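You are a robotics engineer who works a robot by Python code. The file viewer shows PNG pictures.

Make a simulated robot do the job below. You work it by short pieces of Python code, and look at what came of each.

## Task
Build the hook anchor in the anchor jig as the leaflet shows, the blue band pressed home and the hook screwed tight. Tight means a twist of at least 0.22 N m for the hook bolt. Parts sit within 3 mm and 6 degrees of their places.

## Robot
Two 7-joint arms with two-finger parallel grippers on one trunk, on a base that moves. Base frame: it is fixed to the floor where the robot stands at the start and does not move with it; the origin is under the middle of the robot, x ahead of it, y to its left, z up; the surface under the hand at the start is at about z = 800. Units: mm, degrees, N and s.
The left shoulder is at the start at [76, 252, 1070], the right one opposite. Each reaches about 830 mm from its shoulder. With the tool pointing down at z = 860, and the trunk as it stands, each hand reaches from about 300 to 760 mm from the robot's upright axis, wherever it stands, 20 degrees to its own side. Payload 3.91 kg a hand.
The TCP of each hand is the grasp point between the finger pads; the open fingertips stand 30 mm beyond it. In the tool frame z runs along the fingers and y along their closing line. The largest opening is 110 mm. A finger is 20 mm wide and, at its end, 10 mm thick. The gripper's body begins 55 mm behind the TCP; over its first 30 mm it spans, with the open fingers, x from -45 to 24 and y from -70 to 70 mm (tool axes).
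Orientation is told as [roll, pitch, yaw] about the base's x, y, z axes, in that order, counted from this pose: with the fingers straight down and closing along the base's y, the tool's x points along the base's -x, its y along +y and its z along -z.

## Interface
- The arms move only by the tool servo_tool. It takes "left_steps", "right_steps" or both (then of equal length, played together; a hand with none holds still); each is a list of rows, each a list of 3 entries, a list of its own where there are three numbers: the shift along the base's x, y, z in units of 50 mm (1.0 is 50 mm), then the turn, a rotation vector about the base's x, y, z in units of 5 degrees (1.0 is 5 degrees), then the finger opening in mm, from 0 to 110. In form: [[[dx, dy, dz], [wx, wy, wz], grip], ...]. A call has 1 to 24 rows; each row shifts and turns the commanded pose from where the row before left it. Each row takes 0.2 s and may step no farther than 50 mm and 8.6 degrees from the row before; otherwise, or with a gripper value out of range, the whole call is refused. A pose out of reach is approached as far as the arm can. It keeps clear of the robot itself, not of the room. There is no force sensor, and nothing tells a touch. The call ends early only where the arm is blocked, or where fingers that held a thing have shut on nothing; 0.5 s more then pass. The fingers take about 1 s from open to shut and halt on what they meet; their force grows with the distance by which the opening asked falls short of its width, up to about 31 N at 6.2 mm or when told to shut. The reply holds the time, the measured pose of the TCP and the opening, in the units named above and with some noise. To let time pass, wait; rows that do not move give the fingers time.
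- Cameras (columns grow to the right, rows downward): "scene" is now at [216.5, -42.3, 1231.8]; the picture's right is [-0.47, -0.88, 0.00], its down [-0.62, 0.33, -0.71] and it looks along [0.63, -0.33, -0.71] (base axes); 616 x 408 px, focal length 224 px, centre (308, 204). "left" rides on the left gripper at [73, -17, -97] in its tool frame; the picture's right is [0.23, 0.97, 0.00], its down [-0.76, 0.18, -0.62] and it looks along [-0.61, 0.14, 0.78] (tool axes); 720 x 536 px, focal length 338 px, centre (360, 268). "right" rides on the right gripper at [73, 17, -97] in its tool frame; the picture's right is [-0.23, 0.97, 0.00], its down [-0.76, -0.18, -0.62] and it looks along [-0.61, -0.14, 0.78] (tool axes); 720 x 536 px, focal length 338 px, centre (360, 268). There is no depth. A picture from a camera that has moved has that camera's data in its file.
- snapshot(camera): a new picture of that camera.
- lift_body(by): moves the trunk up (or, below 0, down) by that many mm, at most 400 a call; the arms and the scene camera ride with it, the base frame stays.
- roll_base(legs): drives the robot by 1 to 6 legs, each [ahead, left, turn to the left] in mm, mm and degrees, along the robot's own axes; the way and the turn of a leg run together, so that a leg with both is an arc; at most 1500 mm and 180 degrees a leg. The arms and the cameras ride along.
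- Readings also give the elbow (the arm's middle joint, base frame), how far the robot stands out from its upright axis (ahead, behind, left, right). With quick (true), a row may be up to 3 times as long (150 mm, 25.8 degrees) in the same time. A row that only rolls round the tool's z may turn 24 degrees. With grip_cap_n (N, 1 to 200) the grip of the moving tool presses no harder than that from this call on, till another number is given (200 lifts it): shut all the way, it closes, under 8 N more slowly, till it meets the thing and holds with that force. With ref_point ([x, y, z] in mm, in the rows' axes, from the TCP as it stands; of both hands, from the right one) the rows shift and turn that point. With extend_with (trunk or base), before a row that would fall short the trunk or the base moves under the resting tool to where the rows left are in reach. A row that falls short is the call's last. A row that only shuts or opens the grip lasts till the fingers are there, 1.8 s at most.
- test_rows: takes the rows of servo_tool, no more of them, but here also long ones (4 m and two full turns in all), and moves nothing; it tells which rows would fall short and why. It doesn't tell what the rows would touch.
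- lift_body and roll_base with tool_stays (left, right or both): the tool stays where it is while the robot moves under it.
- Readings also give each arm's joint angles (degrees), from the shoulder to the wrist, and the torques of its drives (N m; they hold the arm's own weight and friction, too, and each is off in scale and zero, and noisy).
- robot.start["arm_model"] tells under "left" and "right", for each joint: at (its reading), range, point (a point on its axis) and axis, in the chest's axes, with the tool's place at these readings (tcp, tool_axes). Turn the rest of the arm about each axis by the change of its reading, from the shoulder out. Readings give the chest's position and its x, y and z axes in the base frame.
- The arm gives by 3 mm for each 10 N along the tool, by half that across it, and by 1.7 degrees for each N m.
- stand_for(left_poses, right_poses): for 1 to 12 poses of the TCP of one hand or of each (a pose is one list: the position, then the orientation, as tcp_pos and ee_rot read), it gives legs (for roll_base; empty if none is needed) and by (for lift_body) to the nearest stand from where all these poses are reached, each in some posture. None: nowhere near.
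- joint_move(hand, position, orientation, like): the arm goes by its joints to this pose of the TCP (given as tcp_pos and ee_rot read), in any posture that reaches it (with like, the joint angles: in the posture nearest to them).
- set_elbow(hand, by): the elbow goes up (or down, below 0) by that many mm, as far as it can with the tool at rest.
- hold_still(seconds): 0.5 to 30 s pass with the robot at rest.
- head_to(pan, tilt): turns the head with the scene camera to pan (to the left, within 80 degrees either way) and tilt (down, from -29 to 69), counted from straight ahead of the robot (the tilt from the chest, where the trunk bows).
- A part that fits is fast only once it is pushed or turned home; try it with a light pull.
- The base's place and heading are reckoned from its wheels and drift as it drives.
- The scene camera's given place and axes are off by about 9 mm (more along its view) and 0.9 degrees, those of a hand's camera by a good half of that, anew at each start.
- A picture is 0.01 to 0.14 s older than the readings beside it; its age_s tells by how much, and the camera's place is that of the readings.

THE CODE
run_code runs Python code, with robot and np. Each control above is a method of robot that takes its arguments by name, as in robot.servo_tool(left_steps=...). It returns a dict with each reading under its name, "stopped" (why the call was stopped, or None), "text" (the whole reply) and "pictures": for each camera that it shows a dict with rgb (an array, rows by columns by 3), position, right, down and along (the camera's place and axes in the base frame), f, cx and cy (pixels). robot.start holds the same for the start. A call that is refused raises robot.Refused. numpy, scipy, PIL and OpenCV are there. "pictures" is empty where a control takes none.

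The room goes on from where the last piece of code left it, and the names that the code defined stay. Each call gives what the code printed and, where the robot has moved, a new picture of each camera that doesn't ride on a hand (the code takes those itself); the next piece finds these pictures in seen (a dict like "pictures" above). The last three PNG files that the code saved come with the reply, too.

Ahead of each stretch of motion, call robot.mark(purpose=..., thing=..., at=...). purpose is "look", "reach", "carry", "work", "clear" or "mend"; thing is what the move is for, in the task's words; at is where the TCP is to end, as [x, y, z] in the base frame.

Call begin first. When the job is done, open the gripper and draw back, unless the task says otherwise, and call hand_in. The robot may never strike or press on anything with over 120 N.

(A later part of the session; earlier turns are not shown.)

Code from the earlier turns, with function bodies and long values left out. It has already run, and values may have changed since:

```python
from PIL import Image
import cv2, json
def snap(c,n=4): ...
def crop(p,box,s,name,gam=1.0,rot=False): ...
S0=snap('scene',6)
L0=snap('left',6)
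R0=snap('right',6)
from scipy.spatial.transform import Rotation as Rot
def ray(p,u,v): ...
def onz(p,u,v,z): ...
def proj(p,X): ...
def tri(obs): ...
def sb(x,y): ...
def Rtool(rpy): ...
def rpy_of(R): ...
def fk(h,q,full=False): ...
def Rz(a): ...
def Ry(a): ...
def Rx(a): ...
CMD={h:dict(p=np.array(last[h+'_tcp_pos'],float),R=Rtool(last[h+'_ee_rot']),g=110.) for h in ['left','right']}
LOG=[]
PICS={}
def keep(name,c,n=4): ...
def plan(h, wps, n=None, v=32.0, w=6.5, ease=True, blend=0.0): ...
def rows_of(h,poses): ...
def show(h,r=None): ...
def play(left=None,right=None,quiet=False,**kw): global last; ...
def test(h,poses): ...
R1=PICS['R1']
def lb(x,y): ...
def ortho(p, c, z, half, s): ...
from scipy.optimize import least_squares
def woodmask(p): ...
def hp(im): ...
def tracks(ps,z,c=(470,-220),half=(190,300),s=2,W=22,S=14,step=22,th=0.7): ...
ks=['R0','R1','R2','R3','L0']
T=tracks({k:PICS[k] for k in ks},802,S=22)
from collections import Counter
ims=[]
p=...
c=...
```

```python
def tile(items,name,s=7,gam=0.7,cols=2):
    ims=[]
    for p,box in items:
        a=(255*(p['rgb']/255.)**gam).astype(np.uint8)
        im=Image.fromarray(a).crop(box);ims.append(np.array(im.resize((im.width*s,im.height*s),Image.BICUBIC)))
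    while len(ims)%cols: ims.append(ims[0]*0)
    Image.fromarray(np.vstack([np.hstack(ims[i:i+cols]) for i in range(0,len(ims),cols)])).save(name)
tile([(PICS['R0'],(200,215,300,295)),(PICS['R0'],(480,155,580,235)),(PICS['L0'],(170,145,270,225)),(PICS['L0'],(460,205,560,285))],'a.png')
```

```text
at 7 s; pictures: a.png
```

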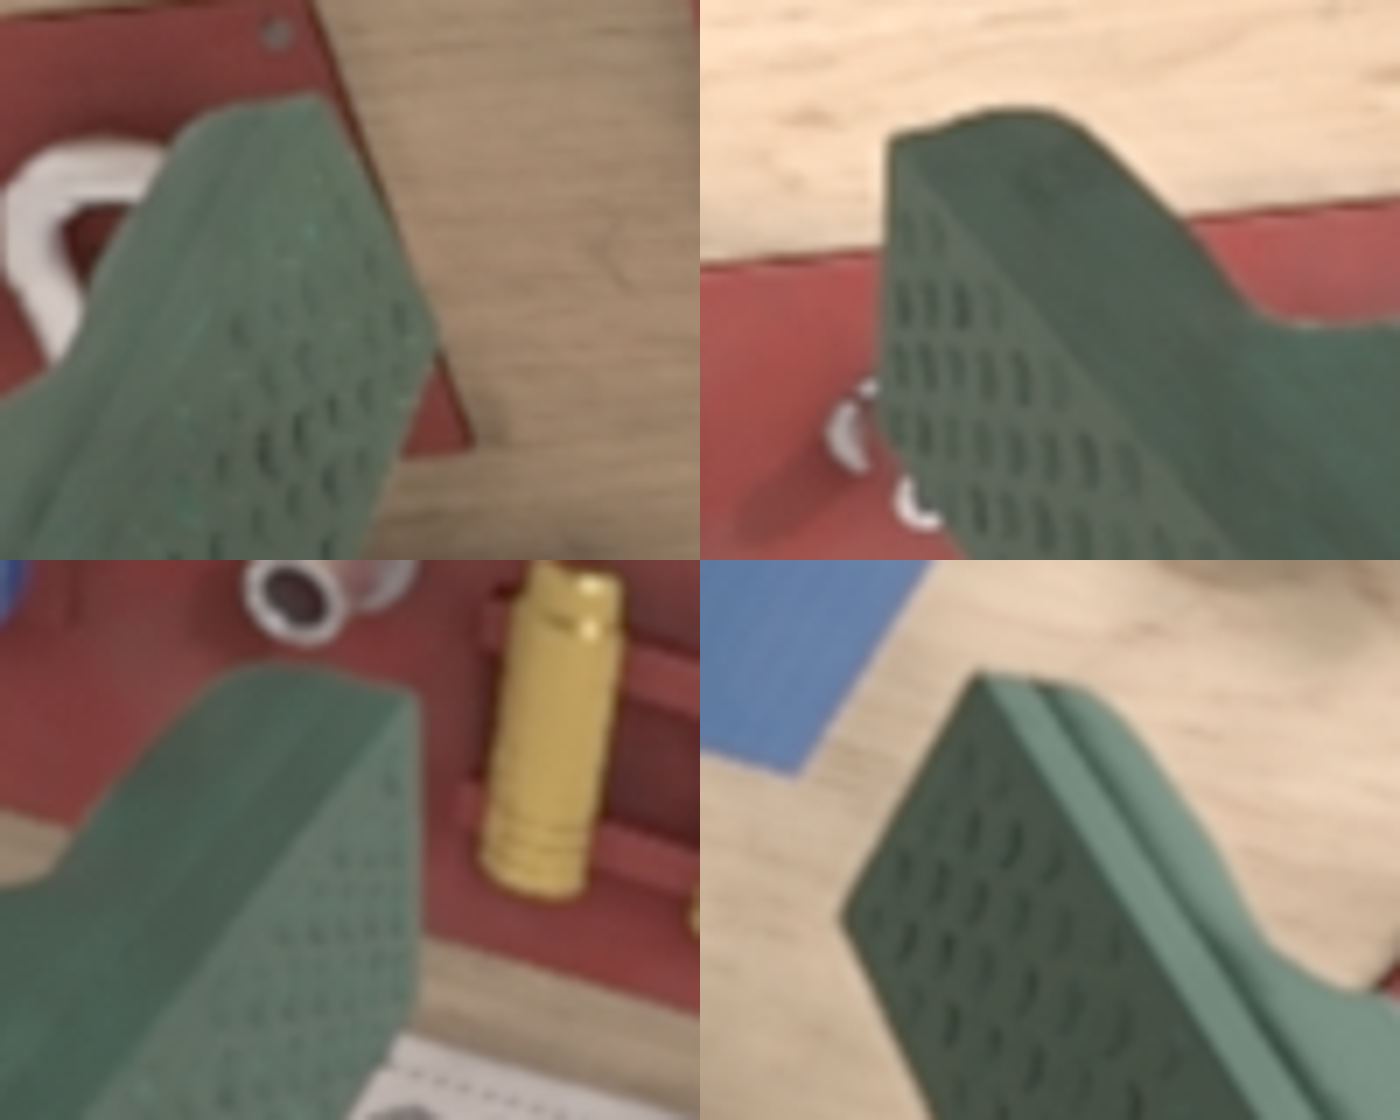

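```python
FING={'right':[(40.1,1,-1,260+430/7,140+513/7),(40.1,-1,-1,260+514/7,140+760/7),(40.1,1,1,260+1106/7,140+368/7),
 (49.9,1,-1,260+351/7,140+527/7),(49.9,-1,-1,260+441/7,140+772/7),(49.9,1,1,260+1197/7,140+353/7),
 (110.1,1,-1,200+322/7,215+90/7),(110.1,-1,-1,200+442/7,215+332/7),(110.1,1,1,480+188/7,155+135/7),(110.1,-1,1,480+177/7,155+440/7)],
 'left':[(110,1,-1,170+418/7,145+133/7),(110,-1,-1,170+422/7,145+437/7),(110,1,1,460+275/7,205+108/7),(110,-1,1,460+138/7,205+355/7)]}
def camR(p): 
    U,_,V=np.linalg.svd(np.stack([p['right'],p['down'],p['along']],1));return U@V
NOM={}
for h,k in (('right','R0'),('left','L0')):
    NOM[h]=(np.array([73,17 if h=='right' else -17,-97.]),Rtool(PICS[k]['rot']).T@camR(PICS[k]))
def rv(d): return Rot.from_rotvec(np.radians(d)).as_matrix()
def mk(p,pos,R): return dict(p,position=pos,right=R[:,0],down=R[:,1],along=R[:,2])
def toolpose(p,mode='mix'):
    t0,Rm=NOM[p['cam']];Rc=camR(p)@Rm.T;pc=p['position']-Rc@t0
    if mode=='cam': return pc,Rc
    if mode=='tcp': return p['tcp'],Rtool(p['rot'])
    if mode=='cmd': return p['cmdp'],p['cmdR']
    return (pc+p['tcp'])/2,Rot.from_matrix(np.array([Rc,Rtool(p['rot'])])).mean().as_matrix()
def backz(p,uv,z):
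    d=p['along']+np.outer((uv[:,0]-p['cx'])/p['f'],p['right'])+np.outer((uv[:,1]-p['cy'])/p['f'],p['down'])
    return p['position']+d*((z-p['position'][2])/d[:,2])[:,None]
def BA(ks,T,mode='mix',sp=0.5,sr=0.1,verbose=True,extra=None):
    idx={k:np.array([i for i,t in enumerate(T) if k in t],int) for k in ks};uv={k:np.array([t[k] for t in T if k in t]).reshape(-1,2) for k in ks}
    def unpack(x):
        M={'right':(NOM['right'][0]+x[0:3],rv(x[3:6])@NOM['right'][1]),'left':(NOM['left'][0]+x[6:9],rv(x[9:12])@NOM['left'][1])}
        C={}
        for i,k in enumerate(ks):
            p=PICS[k];tp,tR=TP[k];d=x[16+6*i:22+6*i];tp=tp+d[:3];tR=rv(d[3:])@tR;m=M[p['cam']]
            C[k]=mk(p,tp+tR@m[0],tR@m[1]);C[k]['tp']=tp;C[k]['tR']=tR
        return M,C
    TP={k:toolpose(PICS[k],mode) for k in ks}
    def res(x,parts=False):
        M,C=unpack(x);z=800+x[12]
        S=np.zeros((len(T),3));Wt=np.zeros(len(T))
        for k in ks:
            if len(idx[k])==0: continue
            X=backz(C[k],uv[k],z);w=1/((X-C[k]['position'])**2).sum(1);S[idx[k]]+=X*w[:,None];Wt[idx[k]]+=w
        S/=np.maximum(Wt,1e-12)[:,None]
        r1=np.concatenate([(proj(C[k],S[idx[k]])-uv[k]).ravel() for k in ks if len(idx[k])])
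        r2=np.concatenate([proj(mk(PICS['R0'],*M[h]),[sx*(10+x[13]),sy*(g/2+x[14]),30+x[15]])-[u,v] for h in FING for g,sx,sy,u,v in FING[h]])
        pr=x/np.r_[[3]*3,[.5]*3,[3]*3,[.5]*3,10,.5,.5,.2,np.tile([sp]*3+[sr]*3,len(ks))]
        if parts: return r1,r2
        r1=r1/0.35;r1=np.sign(r1)*np.sqrt(2*np.log1p(r1**2/2))
        return np.r_[r1,r2/0.3,pr,extra(C) if extra else []]
    s=least_squares(res,np.zeros(16+6*len(ks)),diff_step=None,x_scale=1.0,max_nfev=40);x=s.x;r1,r2=res(x,True)
    if verbose:
        print(mode,'cost',round(s.cost,1),'med px',np.median(np.abs(r1)).round(3),'fing',np.abs(r2).max().round(2),'R',x[:6],'L',x[6:12],'z,w,e,t',x[12:16])
        for i,k in enumerate(ks): print('   ',k,len(idx[k]),x[16+6*i:22+6*i])
    M,C=unpack(x);return M,C,800+x[12]
for mode in ['cam','tcp','cmd','mix']: MOUNT,CAL,ZT=BA(ks,T,mode)
```

```text
cam cost 90.6 med px 0.025 fing 1.18 R [ 2.2  -5.28 -1.33  0.19  0.45 -0.3 ] L [-4.26 -1.43  1.87 -0.04 -0.07  0.24] z,w,e,t [-0.23 -0.33  0.81 -0.  ]
    R0 327 [-0.21 -0.25  0.24  0.04  0.02 -0.04]
    R1 231 [ 0.84  0.18  0.22 -0.    0.07 -0.12]
    R2 153 [-0.34  1.06  0.44 -0.05 -0.03 -0.03]
    R3 72 [-0.19 -0.97 -0.89 -0.11 -0.09  0.14]
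    L0 49 [-0.1  -0.02 -0.   -0.    0.03  0.04]
tcp cost 88.0 med px 0.025 fing 1.16 R [ 1.8  -5.35 -1.39  0.18  0.59 -0.32] L [-4.44 -1.72  1.98 -0.15 -0.03  0.2 ] z,w,e,t [-0.78 -0.35  0.78 -0.  ]
    R0 327 [ 0.32  0.25  0.78  0.07 -0.09 -0.07]
    R1 231 [ 0.47  0.13 -0.94  0.03  0.05 -0.04]
    R2 153 [-0.72 -0.32  0.71  0.02  0.   -0.07]
    R3 72 [ 0.04 -0.27 -0.45 -0.02 -0.02  0.15]
    L0 49 [-0.11  0.2  -0.1   0.03  0.03  0.02]
cmd cost 85.5 med px 0.024 fing 1.15 R [ 2.23 -5.2  -1.5   0.22  0.47 -0.3 ] L [-4.4  -1.67  1.77 -0.12  0.    0.2 ] z,w,e,t [-0.2  -0.33  0.85 -0.  ]
    R0 327 [ 0.1   0.08  0.64  0.06 -0.03 -0.06]
    R1 231 [ 0.    0.19 -0.58  0.16  0.11  0.09]
    R2 153 [-0.07  0.44  0.2   0.02  0.04 -0.05]
    R3 72 [ 0.07 -0.51  0.07 -0.12  0.11 -0.01]
    L0 49 [-0.11 -0.19 -0.32  0.    0.03  0.03]
mix cost 85.8 med px 0.025 fing 1.17 R [ 2.   -5.31 -1.36  0.18  0.52 -0.31] L [-4.35 -1.57  1.92 -0.1  -0.05  0.22] z,w,e,t [-0.5  -0.34  0.79 -0.  ]
    R0 327 [ 0.05  0.    0.51  0.05 -0.04 -0.06]
    R1 231 [ 0.66  0.16 -0.36  0.01  0.06 -0.08]
    R2 153 [-0.53  0.37  0.57 -0.01 -0.01 -0.05]
    R3 72 [-0.08 -0.62 -0.67 -0.07 -0.05  0.15]
    L0 49 [-0.1   0.09 -0.05  0.01  0.03  0.03]
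at 7 s; pictures: none, as the robot has not moved
```

```python
def toolpose(p,mode='mix'):
    t0,Rm=NOM[p['cam']];Rc=camR(p)@Rm.T;pc=p['position']-Rc@t0
    if mode=='cam': return pc,Rc
    if mode=='tcp': return p['tcp'],Rtool(p['rot'])
    if mode=='cmd': return p['cmdp'],p['cmdR']
    Rm_=Rot.from_matrix(np.array([Rc,Rtool(p['rot'])])).mean().as_matrix()
    if np.linalg.norm((pc+p['tcp'])/2-p['cmdp'])>1.8: return (pc+p['tcp'])/2,Rm_
    return (pc+p['tcp']+1.5*p['cmdp'])/3.5,Rm_
MOUNT,CAL,ZT=BA(ks,T,sp=0.4,sr=0.07)
def circ(c,r,z=None,a=None,n=72):
    a=np.radians(np.linspace(0,360,n,endpoint=False) if a is None else np.array(a,float))
    return np.stack([c[0]+r*np.cos(a),c[1]+r*np.sin(a),np.full(len(a),c[2] if z is None else z)],1)
def edgefind(p,uv,nrm,rng=2.5):
    s=np.arange(-rng-0.5,rng+0.51,0.1);pts=uv[:,None,:]+nrm[:,None,:]*s[None,:,None]-0.5
    im=np.sqrt(p['rgb'].astype(np.float32)/255)*255
    pr=cv2.remap(im,pts[...,0].astype(np.float32),pts[...,1].astype(np.float32),cv2.INTER_CUBIC)
    g=np.linalg.norm(pr[:,10:]-pr[:,:-10],axis=2);ss=s[5:-5];j=g.argmax(1)
    ok=(j>0)&(j<len(ss)-1)
    return uv+nrm*ss[j][:,None],g.max(1),ok
def fitcurves(f,x0,rngs=(3,2,1.5),gmin=3,prior=None,verbose=True):
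    # f(x) -> list of (picture, points Nx3 along a curve)
    x=np.array(x0,float)
    for rng in rngs:
        E=[]
        for p,X in f(x):
            uv=proj(p,X);t=np.gradient(uv,axis=0);t/=np.linalg.norm(t,axis=1)[:,None];n=np.stack([t[:,1],-t[:,0]],1)
            e,g,ok=edgefind(p,uv,n,rng);E.append((e,n,ok&(g>gmin)&(uv[:,1]>4)&(uv[:,0]>4)&(uv[:,0]<715)))
        def res(y):
            r=np.concatenate([((proj(p,X)-e)*n).sum(1)[ok] for (p,X),(e,n,ok) in zip(f(y),E)])
            return r if prior is None else np.r_[r,0.3*(y-np.array(x0))/np.array(prior)]
        s=least_squares(res,x,loss='cauchy',f_scale=0.3);x=s.x
    if verbose: print('fit',x,'med',np.median(np.abs(s.fun)).round(2),'n',len(s.fun))
    return x
def over(p,curves,c=None,half=60,s=6,gam=0.6,col=(0,255,255),dots=False):
    if c is None: c=np.concatenate(curves).mean(0)
    u,v=proj(p,c).astype(int);a=(255*(p['rgb']/255.)**gam).astype(np.uint8)
    im=np.array(Image.fromarray(a).crop((u-half,v-half,u+half,v+half)).resize((2*half*s,2*half*s),Image.BICUBIC))
    for X in curves:
        q=((proj(p,X)-[u-half,v-half])*s-0.5)
        if dots:
            for w in q: cv2.circle(im,tuple(int(round(t)) for t in w),1,col,-1)
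        else: cv2.polylines(im,[np.round(q*16).astype(np.int32)],False,col,1,cv2.LINE_AA,4)
    return im
def save(ims,name,cols=2):
    ims=list(ims)
    while len(ims)%cols: ims.append(ims[0]*0)
    Image.fromarray(np.vstack([np.hstack(ims[i:i+cols]) for i in range(0,len(ims),cols)])).save(name)
C=CAL
J0,e=tri([(C['R0'],909/2,218/2),(C['R1'],743/2,187/2),(C['R2'],314/2,391/2)]);print(J0,e)
K0,e=tri([(C['R2'],968/2,312/2),(C['R3'],745/2,385/2),(C['L0'],423/2,301/2)]);print(K0,e)
xj=fitcurves(lambda x:[(C[k],circ(x,r)) for k in ['R0','R1','R2'] for r in x[3:5]],[*J0,11.5,19.5])
xk=fitcurves(lambda x:[(C[k],circ(x,r)) for k in ['R2','R3','L0'] for r in x[3:5]],[*K0,5.2,6.9],rngs=(1.5,1.2,1))
save([over(C[k],[circ(xj,xj[3]),circ(xj,xj[4])],dots=True,gam=0.45) for k in ['R1','R2']]+[over(C[k],[circ(xk,xk[3]),circ(xk,xk[4]),circ(xk,10.5,806)],half=40,s=9,dots=True) for k in ['R2','R3']],'a.png')
```

```text
mix cost 88.1 med px 0.025 fing 1.19 R [ 2.04 -5.36 -1.42  0.17  0.52 -0.31] L [-4.46 -1.67  1.85 -0.12  0.01  0.2 ] z,w,e,t [-0.37 -0.34  0.81 -0.  ]
    R0 327 [ 0.12 -0.01  0.5   0.04 -0.04 -0.05]
    R1 231 [ 0.32  0.18 -0.45  0.    0.05 -0.07]
    R2 153 [-0.35  0.43  0.39 -0.01  0.   -0.04]
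    R3 72 [-0.02 -0.57 -0.34 -0.04 -0.04  0.14]
    L0 49 [-0.07 -0.04 -0.11  0.    0.02  0.02]
[ 379.43 -236.03  830.79] [array([0. , 0.1]), array([-0.3,  0. ]), array([-0.1, -0.2])]
[ 537.87 -169.02  835.8 ] [array([0.2, 0.3]), array([0.5, 0.6]), array([ 0.4, -0.1])]
fit [ 380.16 -236.02  830.64   11.15   20.02] med 0.2 n 391
fit [ 537.92 -169.02  835.71    5.72    7.45] med 0.36 n 390
at 7 s; pictures: a.png
```

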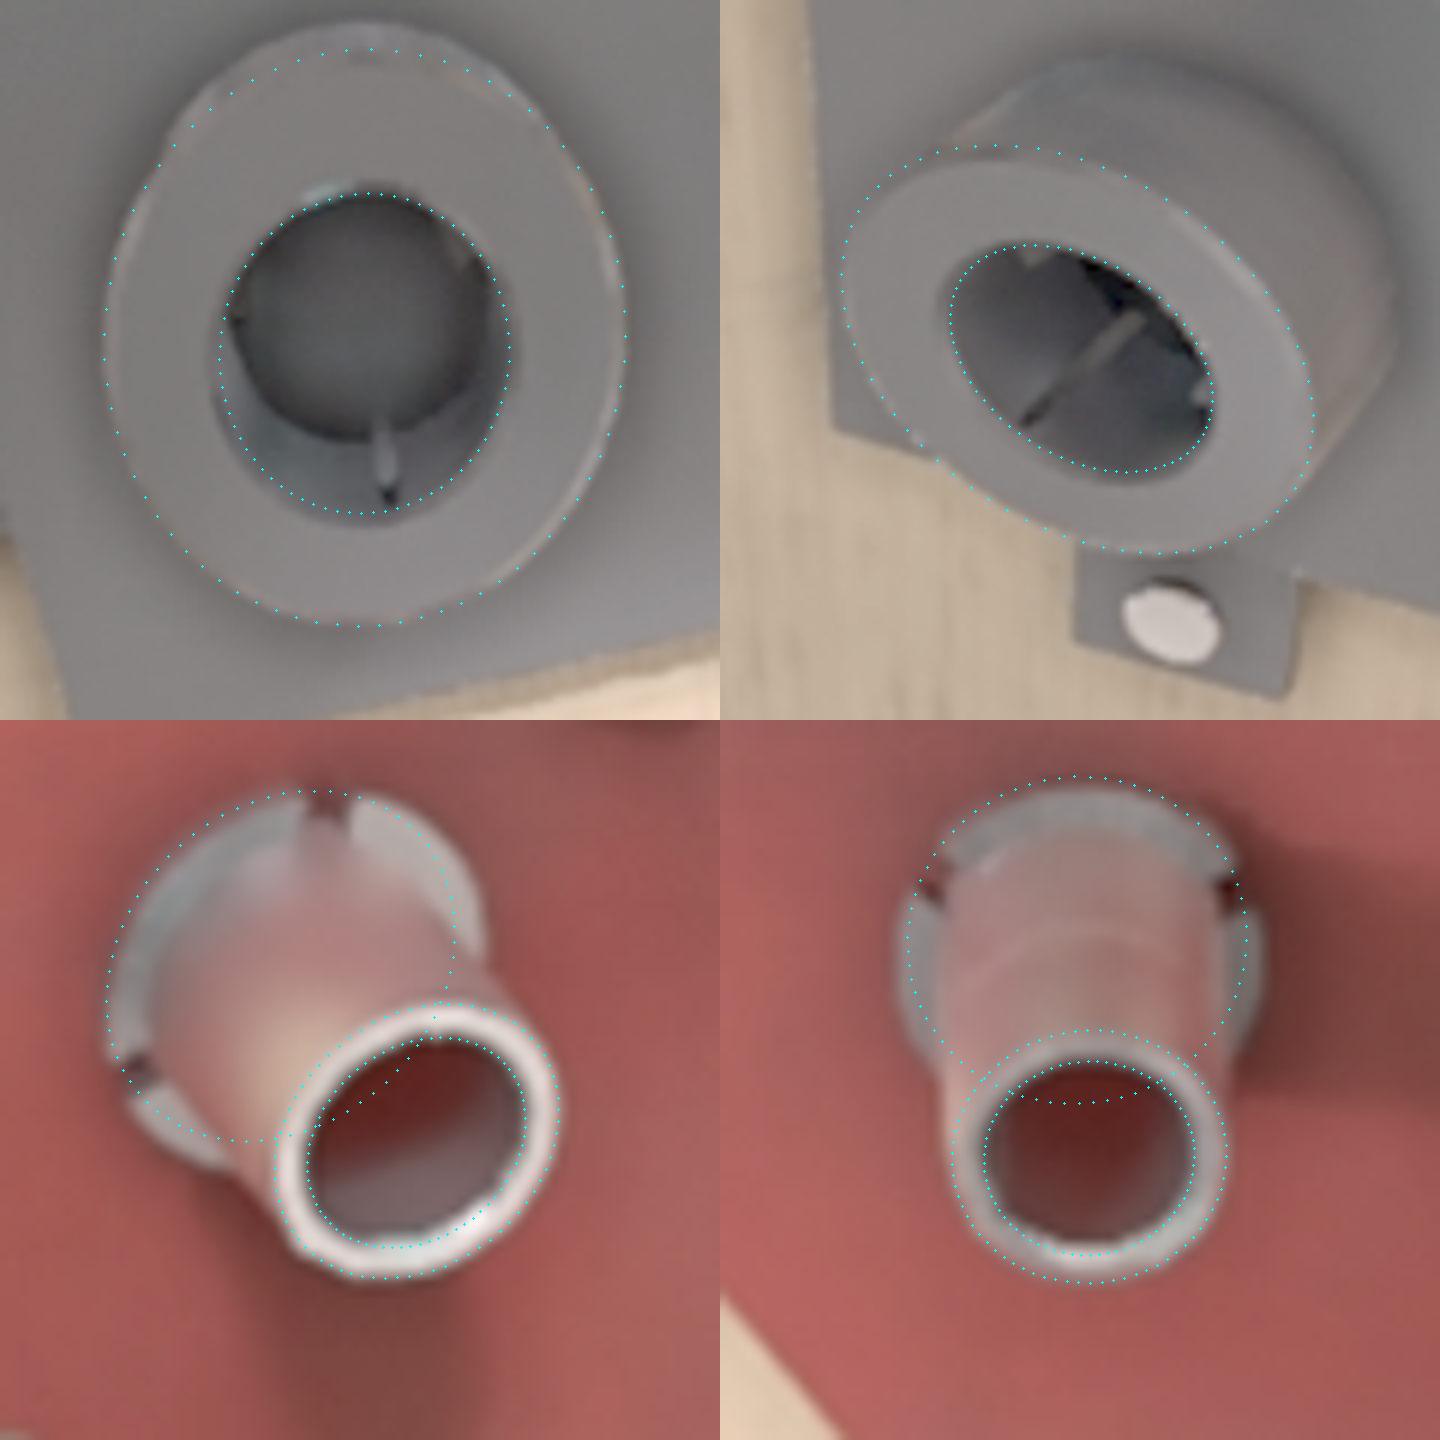

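```python
def azim(p,c): d=p['position']-np.array(c[:3]);return np.degrees(np.arctan2(d[1],d[0]))
xf=fitcurves(lambda x:[(C[k],circ(xk,x[0],x[1],azim(C[k],xk)+np.arange(a,b,3))) for k in ['R2','R3'] for a,b in ((-125,-85),(85,125))]+[(C[k],circ(xk,x[0],x[2],azim(C[k],xk)+np.arange(-80,80,3))) for k in ['R2','R3']],[11,810,808.5],prior=[5,1,5])
def line(A,B,n=30,m=0.08): return np.array(A)+np.outer(np.linspace(m,1-m,n),np.array(B)-np.array(A))
def sq(x): 
    c=[np.array([x[0],x[1],x[2]])+Rz(x[3])@np.array([a*x[4],b*x[4],0]) for a,b in ((1,1),(-1,1),(-1,-1),(1,-1))]
    return [line(c[i],c[(i+1)%4]) for i in range(4)]
xb=fitcurves(lambda x:[(C[k],sq(x)[i]) for k,I in (('R0',(0,3)),('R1',(0,2,3)),('R2',(1,2))) for i in I],[380,-236,806,-6.5,35],rngs=(5,3,2))
xfl=fitcurves(lambda x:[(C['R1'],circ(xj,11.1,x[0],np.arange(-60,40,3)))],[807],rngs=(4,2))
def spokes(im,c,half,s,angs,r0,r1):
    im=im.copy()
    for a in angs:
        d=np.array([-np.sin(np.radians(a)),-np.cos(np.radians(a))]);o=np.array([half*s-.5]*2)
        cv2.line(im,tuple((o+d*r0*s).astype(int)),tuple((o+d*r1*s).astype(int)),(0,255,255),1,cv2.LINE_AA)
    return im
gm=lambda a,g=0.5:(255*(a/255.)**g).astype(np.uint8)
A3=xb[3]+np.array([0,120,240])
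save([spokes(gm(ortho(C[k],xk,809.5,16,15),0.8),xk,16,15,A3,11.5,16) for k in ['R2','R3','L0']]+[spokes(gm(ortho(C[k],xj,z,16,15)),xj,16,15,A3,11.5,16) for k,z in [('R1',827),('R2',827),('R1',807)]],'a.png',3)
tile([(C['R2'],(480,10,640,140)),(C['R3'],(280,10,440,140)),(C['R1'],(550,225,710,355)),(C['L0'],(220,120,380,250))],'b.png',5,0.9)
```

```text
fit [ 11.25 809.48 809.71] med 0.11 n 162
fit [ 380.21 -236.01  806.8    -6.73   34.86] med 0.19 n 194
fit [808.19] med 0.1 n 34
at 7 s; pictures: a.png, b.png
```

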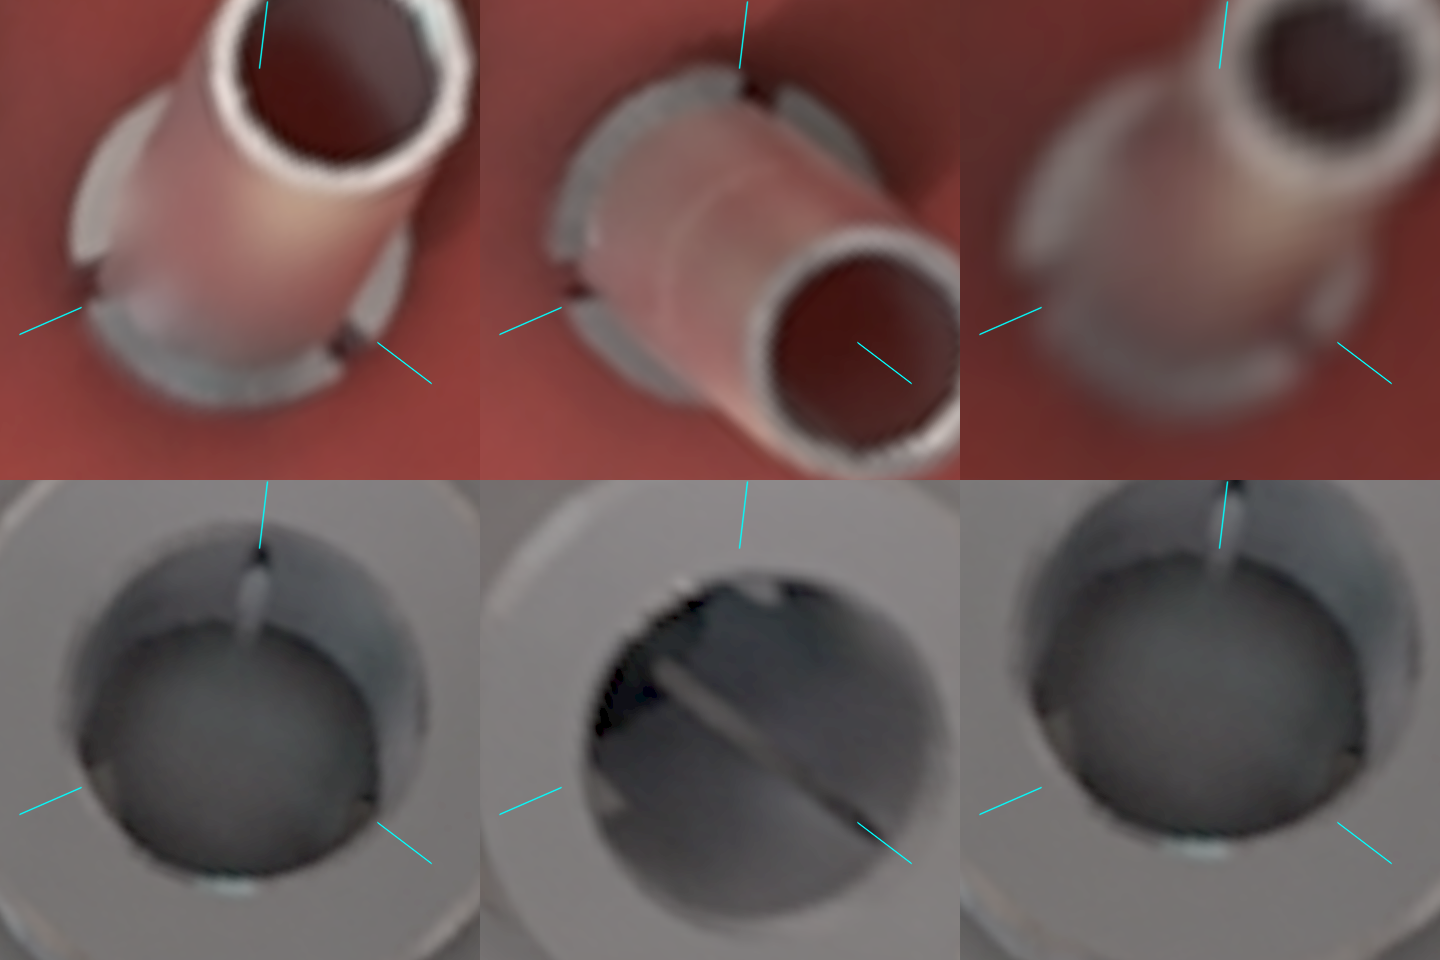

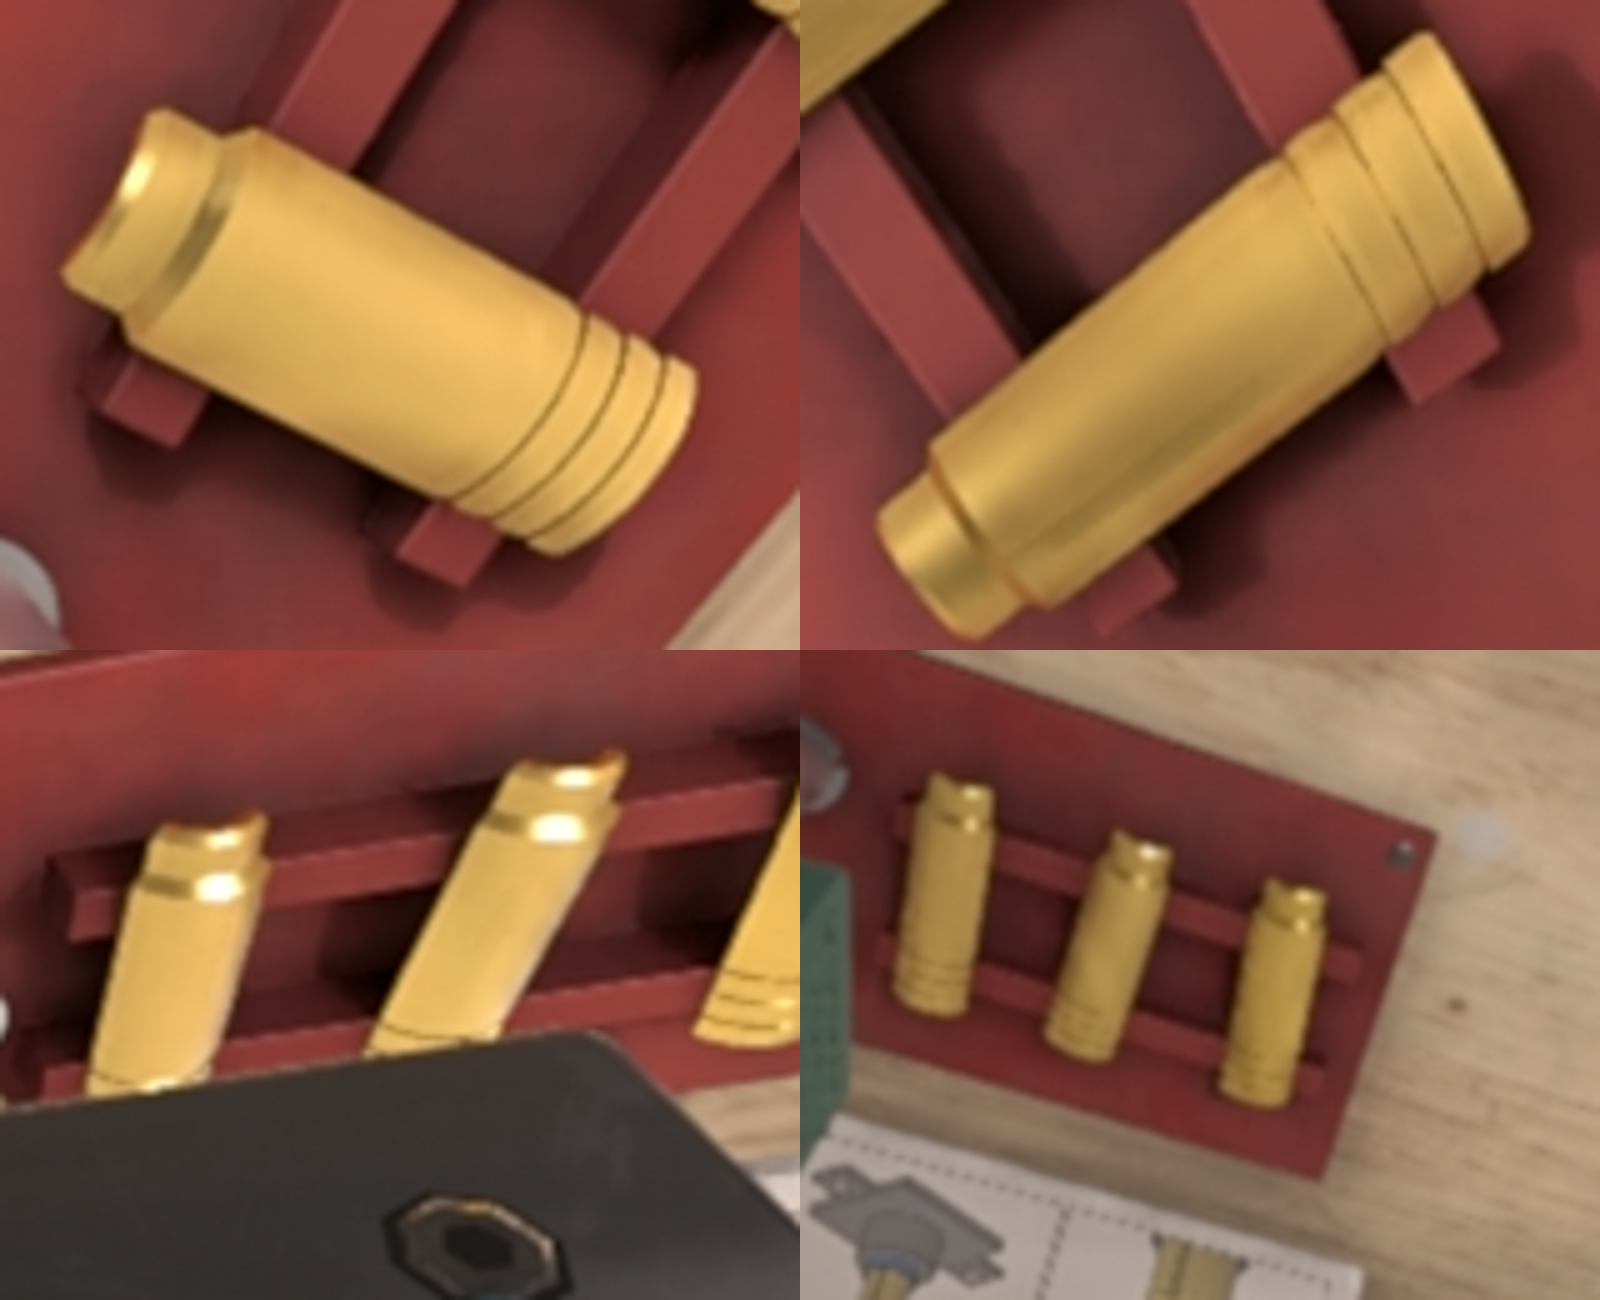

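```python
print(C['R3']['tp'],C['R2']['tp'],C['R1']['tp'])
print('mat corner',tri([(C['R0'],598/2,422.5/2),(C['R1'],323/2,605/2)]))
print('rail corners',tri([(C['R2'],480+462/5,10+590/5),(C['R3'],280+700/5,10+349/5)]),tri([(C['R2'],480+393/5,10+553/5),(C['R3'],280+619/5,10+406/5)]),tri([(C['R2'],480+176/5,10+449/5),(C['R3'],280+377/5,10+583/5),(C['R1'],550+70/5,225+292/5)]))
JIG=np.array([380.2,-236.0]);JA=-6.7
def tcam(p): return mk(p,*MOUNT[p['cam']])
def wcam(p):
    tp,tR=toolpose(p);m=MOUNT[p['cam']];q=mk(p,tp+tR@m[0],tR@m[1]);q['tp']=tp;q['tR']=tR;return q
robot.mark(purpose='reach',thing='cone nut',at=[537.7,-169.1,858.5])
r=play(right=plan('right',[((537.7,-169.1,858.5),Rtool([0,0,-119]),26)],v=14))
p=keep('R4','right');w=wcam(p)
x4=fitcurves(lambda x:[(w,circ(x,r,835.7)) for r in x[2:4]],[*xk[:2],5.7,7.45],rngs=(2,1.2,1));print(w['tp'])
save([over(w,[circ(xk,xk[3]),circ(xk,xk[4]),circ(xk,11.2,809.5)],half=70,s=6,dots=True)],'a.png',1)
```

```text
[ 536.3  -170.35  890.11] [ 490.02 -199.39  900.17] [ 419.91 -249.77  904.48]
mat corner (array([ 471.36, -445.61,  805.16]), [array([0.1, 0.3]), array([-0.3, -0.5])])
rail corners (array([ 583.85, -148.82,  815.49]), [array([ 0. , -0.1]), array([0., 0.])]) (array([ 575.5 , -147.77,  814.31]), [array([-0.1,  0.2]), array([-0.2, -0.2])]) (array([ 548.35, -144.45,  815.57]), [array([ 0.5, -0.3]), array([0.1, 0.4]), array([-0.1, -0.2])])
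right t 8.0 stop None pos [537.9, -169.3, 858.6] err [ 0.2 -0.2  0.1] rot [-0.1, -0.3, -119.2] rerr [-0.21  0.23 -0.2 ] g 25.9
   q [-44.9, 146.7, 68.2, 96.6, -80.2, 74.7, -0.9] tq [18.8, 1.15, 8.34, -0.8, -0.13, -0.24, -0.04] elbow [364.4, -411.3, 1124.5]
fit [ 538.54 -168.85    5.78    7.23] med 0.14 n 118
[ 537.7  -169.37  858.44]
at 8 s; pictures: scene, a.png
```

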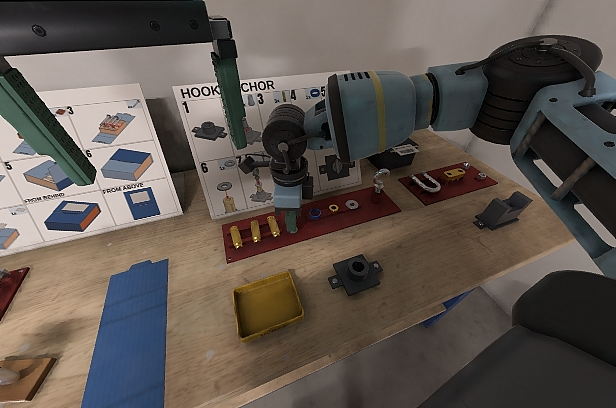

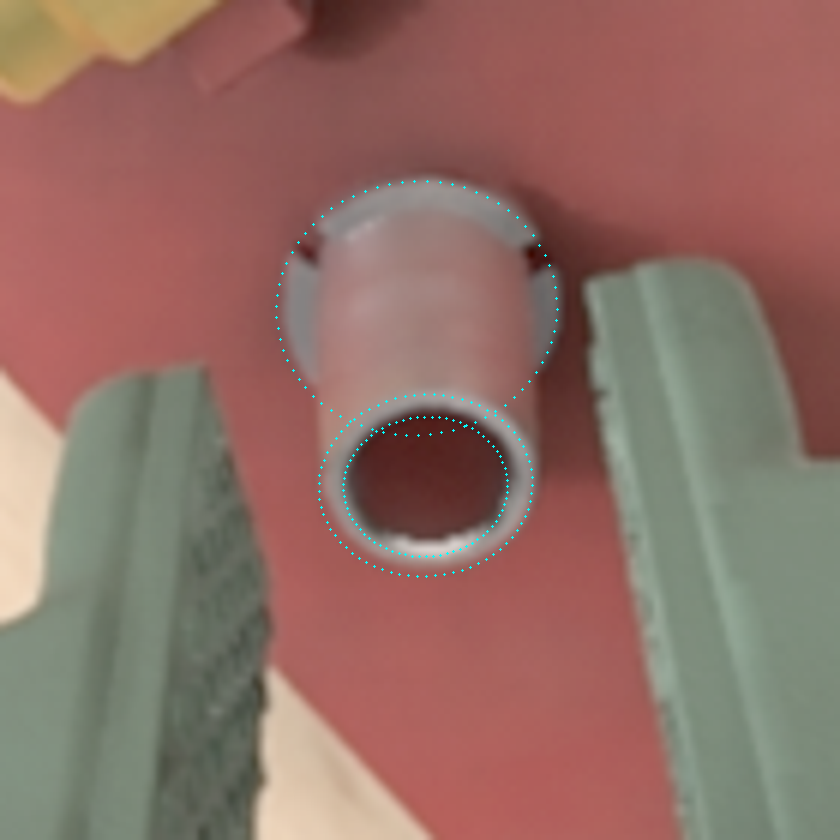

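```python
def grip(h,g,**kw): return play(**{h:[(CMD[h]['p'],CMD[h]['R'],g)]},**kw)
r=grip('right',0,grip_cap_n=22)
p5=keep('R5','right')
robot.mark(purpose='carry',thing='cone nut',at=[380.2,-236,862])
r=play(right=plan('right',[((535,-170,898),Rtool([0,0.2,-119]),0),((390,-232,902),Rtool([0,0.2,-111.4]),0),((379.8,-236.4,892),Rtool([0,0.2,-111.4]),0)],v=26,blend=0.7))
p6=keep('R6','right')
w5=wcam(p5);w6=wcam(p6)
save([over(w5,[circ(xk,xk[3]),circ(xk,11.2,809.5)],c=w5['tp']-[0,0,45],half=80,s=5,dots=True),over(w6,[circ(xj,xj[3]),circ(xj,xj[4])],c=w6['tp']-[0,0,45],half=80,s=5,dots=True)],'a.png')
crop(p6,(0,0,720,536),1.5,'b.png',0.8)
```

```text
right t 8.7 stop None pos [537.9, -169.2, 858.8] err [ 0.2 -0.1  0.3] rot [-0.1, -0.3, -119.2] rerr [-0.21  0.23 -0.2 ] g 14.6
   q [-44.9, 146.7, 68.1, 96.7, -80.2, 74.7, -0.8] tq [18.45, 1.21, 8.74, -1.12, -0.07, -0.14, -0.01] elbow [363.1, -411.4, 1125.2]
right t 11.1 stop None pos [380.7, -234.8, 891.3] err [ 0.9  1.6 -0.7] rot [-0.1, 0.1, -111.6] rerr [-0.06  0.13 -0.2 ] g 14.5
   q [-34.2, 122.8, 65.6, 134.1, -83.2, 78.3, 5.0] tq [12.25, 2.96, 7.29, -0.69, -0.08, -0.21, 0.01] elbow [266.8, -517.8, 1142.0]
at 11 s; pictures: scene, a.png, b.png
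```

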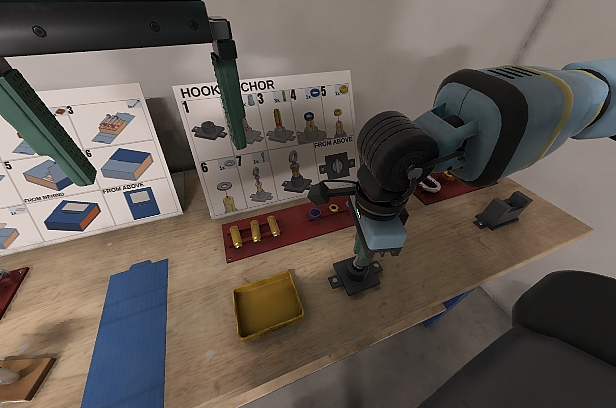

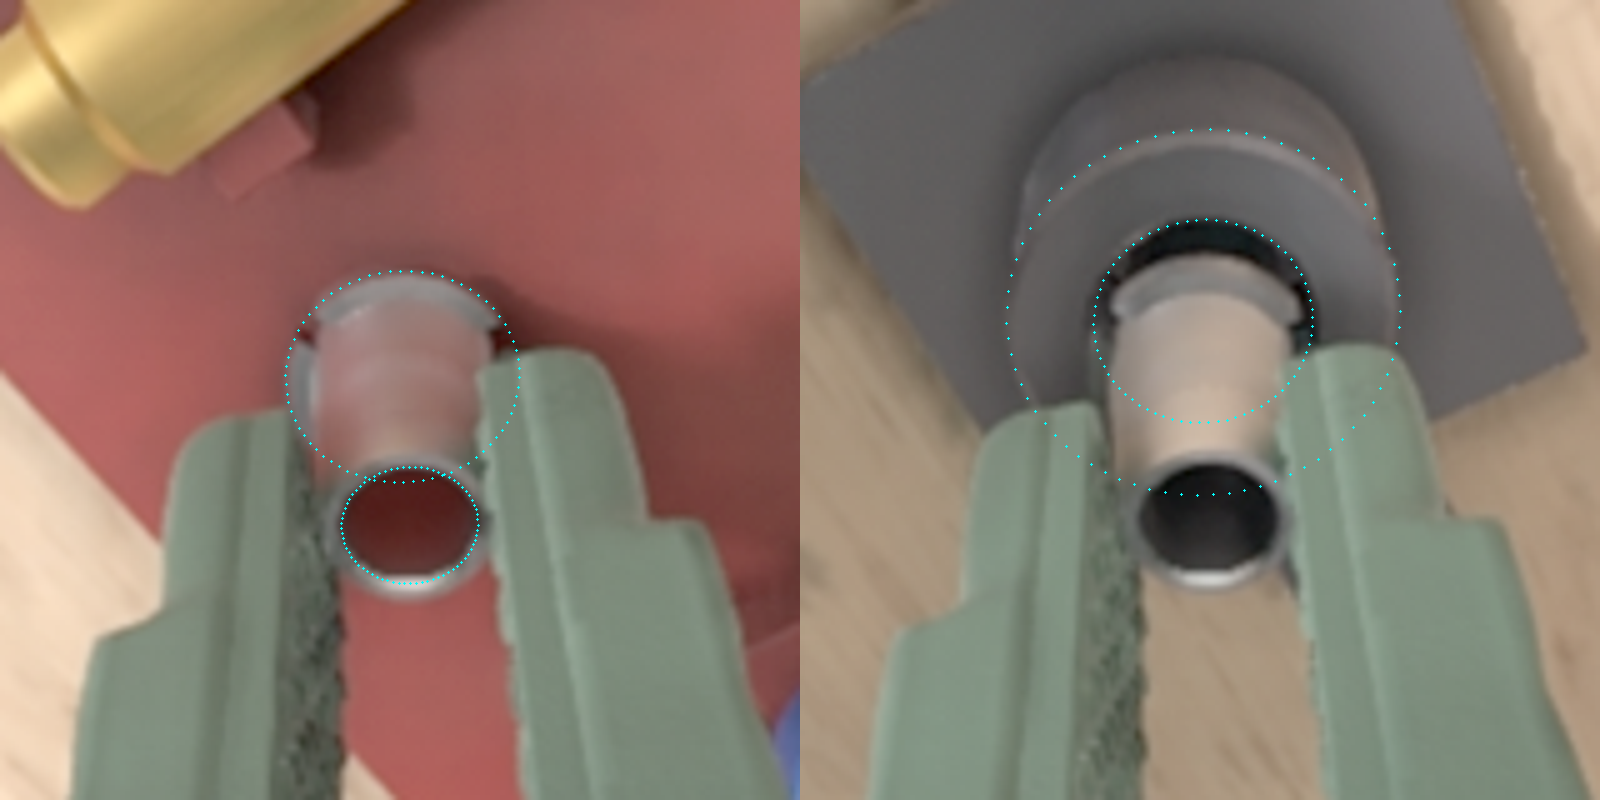

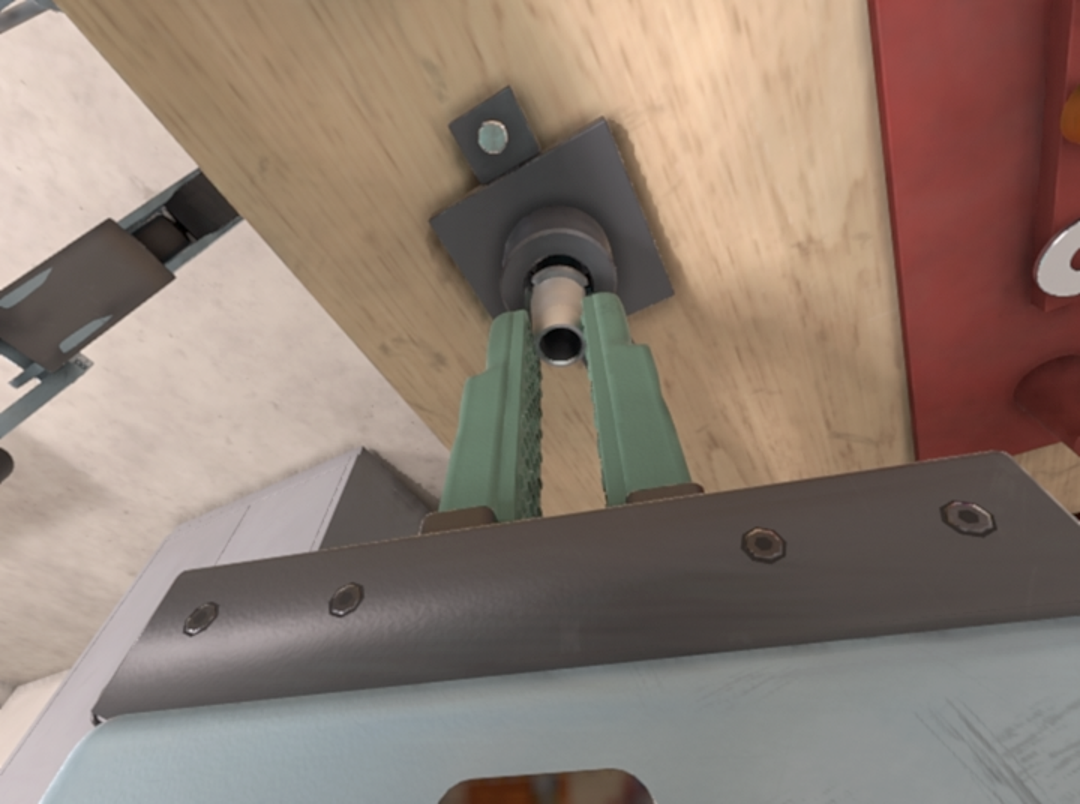

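```python
def recal(ks_,verbose=True):
    global MOUNT,CAL,ZT,T,C,KS
    ps={k:(CAL[k] if k in CAL else wcam(PICS[k])) for k in ks_}
    T=tracks(ps,ZT,S=6);KS=list(ks_)
    MOUNT,c,ZT=BA(ks_,T,sp=0.45,sr=0.07,verbose=verbose);CAL.update(c);C=CAL
recal(['R0','R1','R2','R3','R4','R5','R6','L0'])
xb=fitcurves(lambda x:[(C[k],sq(x)[i]) for k,I in (('R0',(0,3)),('R1',(0,2,3)),('R2',(1,2))) for i in I],xb)
xj=fitcurves(lambda x:[(C[k],circ(x,r)) for k in ['R0','R1','R2'] for r in x[3:5]],xj)
xk=fitcurves(lambda x:[(C[k],circ(x,r)) for k in ['R2','R3','R4','L0'] for r in x[3:5]],xk,rngs=(1.5,1.2,1))
for k in ['R4','R5','R6']:
    w=C[k];dz=w['tp'][2]-C['R5']['tp'][2] if k=='R6' else 0;print(k,w['tp'],rpy_of(w['tR']))
    a=fitcurves(lambda x:[(w,circ(x,r,xk[2]+dz)) for r in x[2:4]],[*w['tp'][:2],5.7,7.3],rngs=(2,1.2,1))
    b=fitcurves(lambda x:[(w,circ(x,11.05,xk[2]-26.1+dz,azim(w,w['tp'])+np.arange(-50,50,3)))],a[:2],rngs=(2,1.2,1))
    print(w['tR'].T@(np.r_[a[:2],xk[2]+dz]-w['tp']),w['tR'].T@(np.r_[b[:2],xk[2]-26.1+dz]-w['tp']))
save([spokes(gm(ortho(w,xb,xk[2]-26.1+dz,16,20),0.7),xb,16,20,A3,11.2,16),spokes(gm(ortho(w,xb,831,16,20),0.5),xb,16,20,np.arange(0,360,30),11.5,13)],'a.png')
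```

```text
mix cost 110.4 med px 0.024 fing 1.28 R [ 2.12 -5.24 -1.6   0.18  0.52 -0.26] L [-4.25 -1.71  1.8  -0.13 -0.06  0.2 ] z,w,e,t [-0.77 -0.33  0.87 -0.  ]
    R0 434 [ 0.14 -0.23  0.48  0.03 -0.02 -0.02]
    R1 236 [ 0.36 -0.07 -0.85 -0.    0.05 -0.04]
    R2 157 [-0.26  0.22  0.11 -0.01 -0.02 -0.  ]
    R3 84 [ 0.03 -0.84 -0.92 -0.06 -0.02  0.17]
    R4 64 [ 0.01  0.54  1.05  0.03  0.   -0.08]
    R5 70 [-0.26  0.51 -0.07 -0.    0.01 -0.11]
    R6 106 [ 0.3   0.    0.35 -0.02 -0.02 -0.01]
    L0 187 [-0.32 -0.13 -0.14  0.01  0.02  0.01]
fit [ 380.17 -236.26  806.47   -6.73   34.88] med 0.19 n 190
fit [ 380.13 -236.25  830.29   11.15   20.04] med 0.2 n 388
fit [ 538.05 -169.13  835.46    5.78    7.42] med 0.34 n 484
R4 [ 537.71 -168.83  859.49] [  -0.12   -0.14 -119.26]
fit [ 538.08 -168.85    5.77    7.36] med 0.15 n 121
fit [ 538.2  -168.96] med 0.1 n 34
[ 0.22  0.38 24.03] [ 0.25  0.6  50.13]
R5 [ 537.45 -168.8   858.48] [  -0.1    -0.17 -119.28]
fit [ 537.75 -168.41    5.52    6.8 ] med 0.2 n 115
fit [ 537.61 -168.69] med 0.1 n 34
[ 0.56  0.11 23.02] [ 0.32  0.17 49.12]
R6 [ 380.27 -235.92  892.37] [  -0.13    0.11 -111.55]
fit [ 380.46 -235.6     5.54    7.04] med 0.24 n 112
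fit [ 381.12 -234.22] med 0.16 n 34
[ 0.32  0.11 23.02] [ 1.79  0.27 49.12]
at 11 s; pictures: a.png
```

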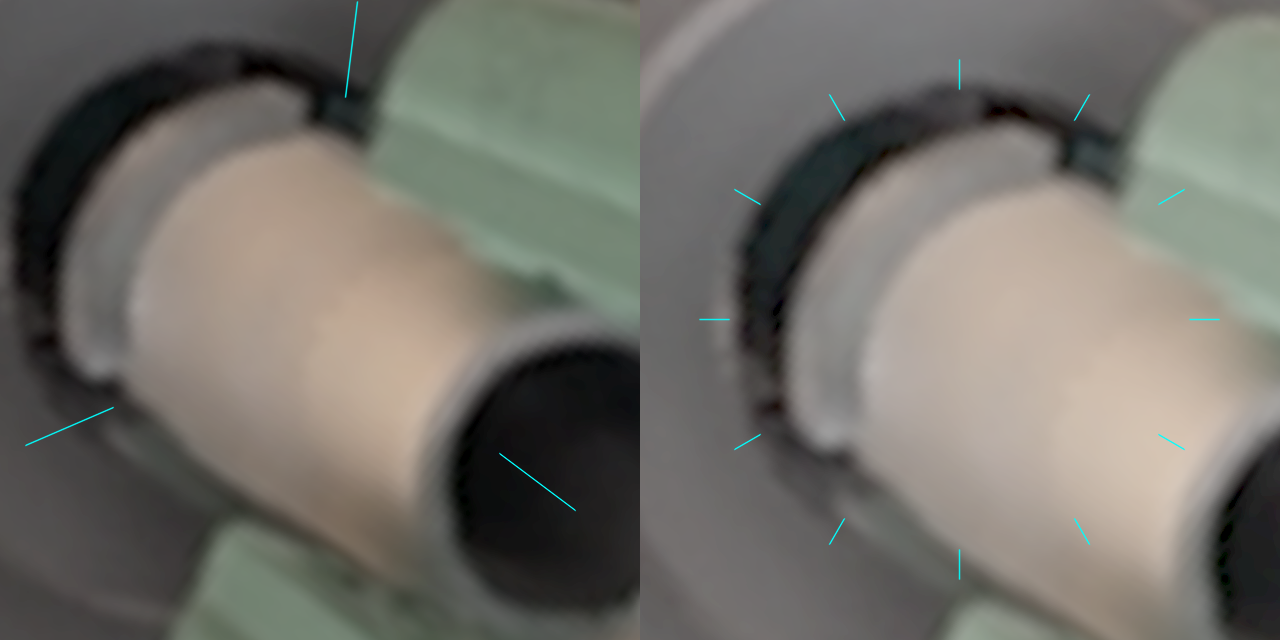

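```python
def rel(h,d,R=None,g=None): return (CMD[h]['p']+np.array(d,float),CMD[h]['R'] if R is None else R@CMD[h]['R'],CMD[h]['g'] if g is None else g)
r=play(right=plan('right',[rel('right',(-0.35,-0.65,-3)),rel('right',(-0.35,-0.65,-14))],v=4))
p=keep('R7','right');w=wcam(p)
tile([(PICS['R6'],(295,125,455,285)),(p,(295,125,455,285))],'a.png',5,0.6)
```

```text
right t 12.5 stop None pos [380.9, -235.2, 881.8] err [1.45 1.85 3.8 ] rot [0.1, 0.6, -111.6] rerr [ 0.34 -0.24 -0.2 ] g 14.6
   q [-35.1, 122.7, 64.6, 134.3, -85.2, 76.9, 5.4] tq [8.17, 1.82, 3.42, 0.44, 0.07, 0.52, -0.11] elbow [266.9, -516.8, 1137.3]
at 13 s; pictures: scene, a.png
```

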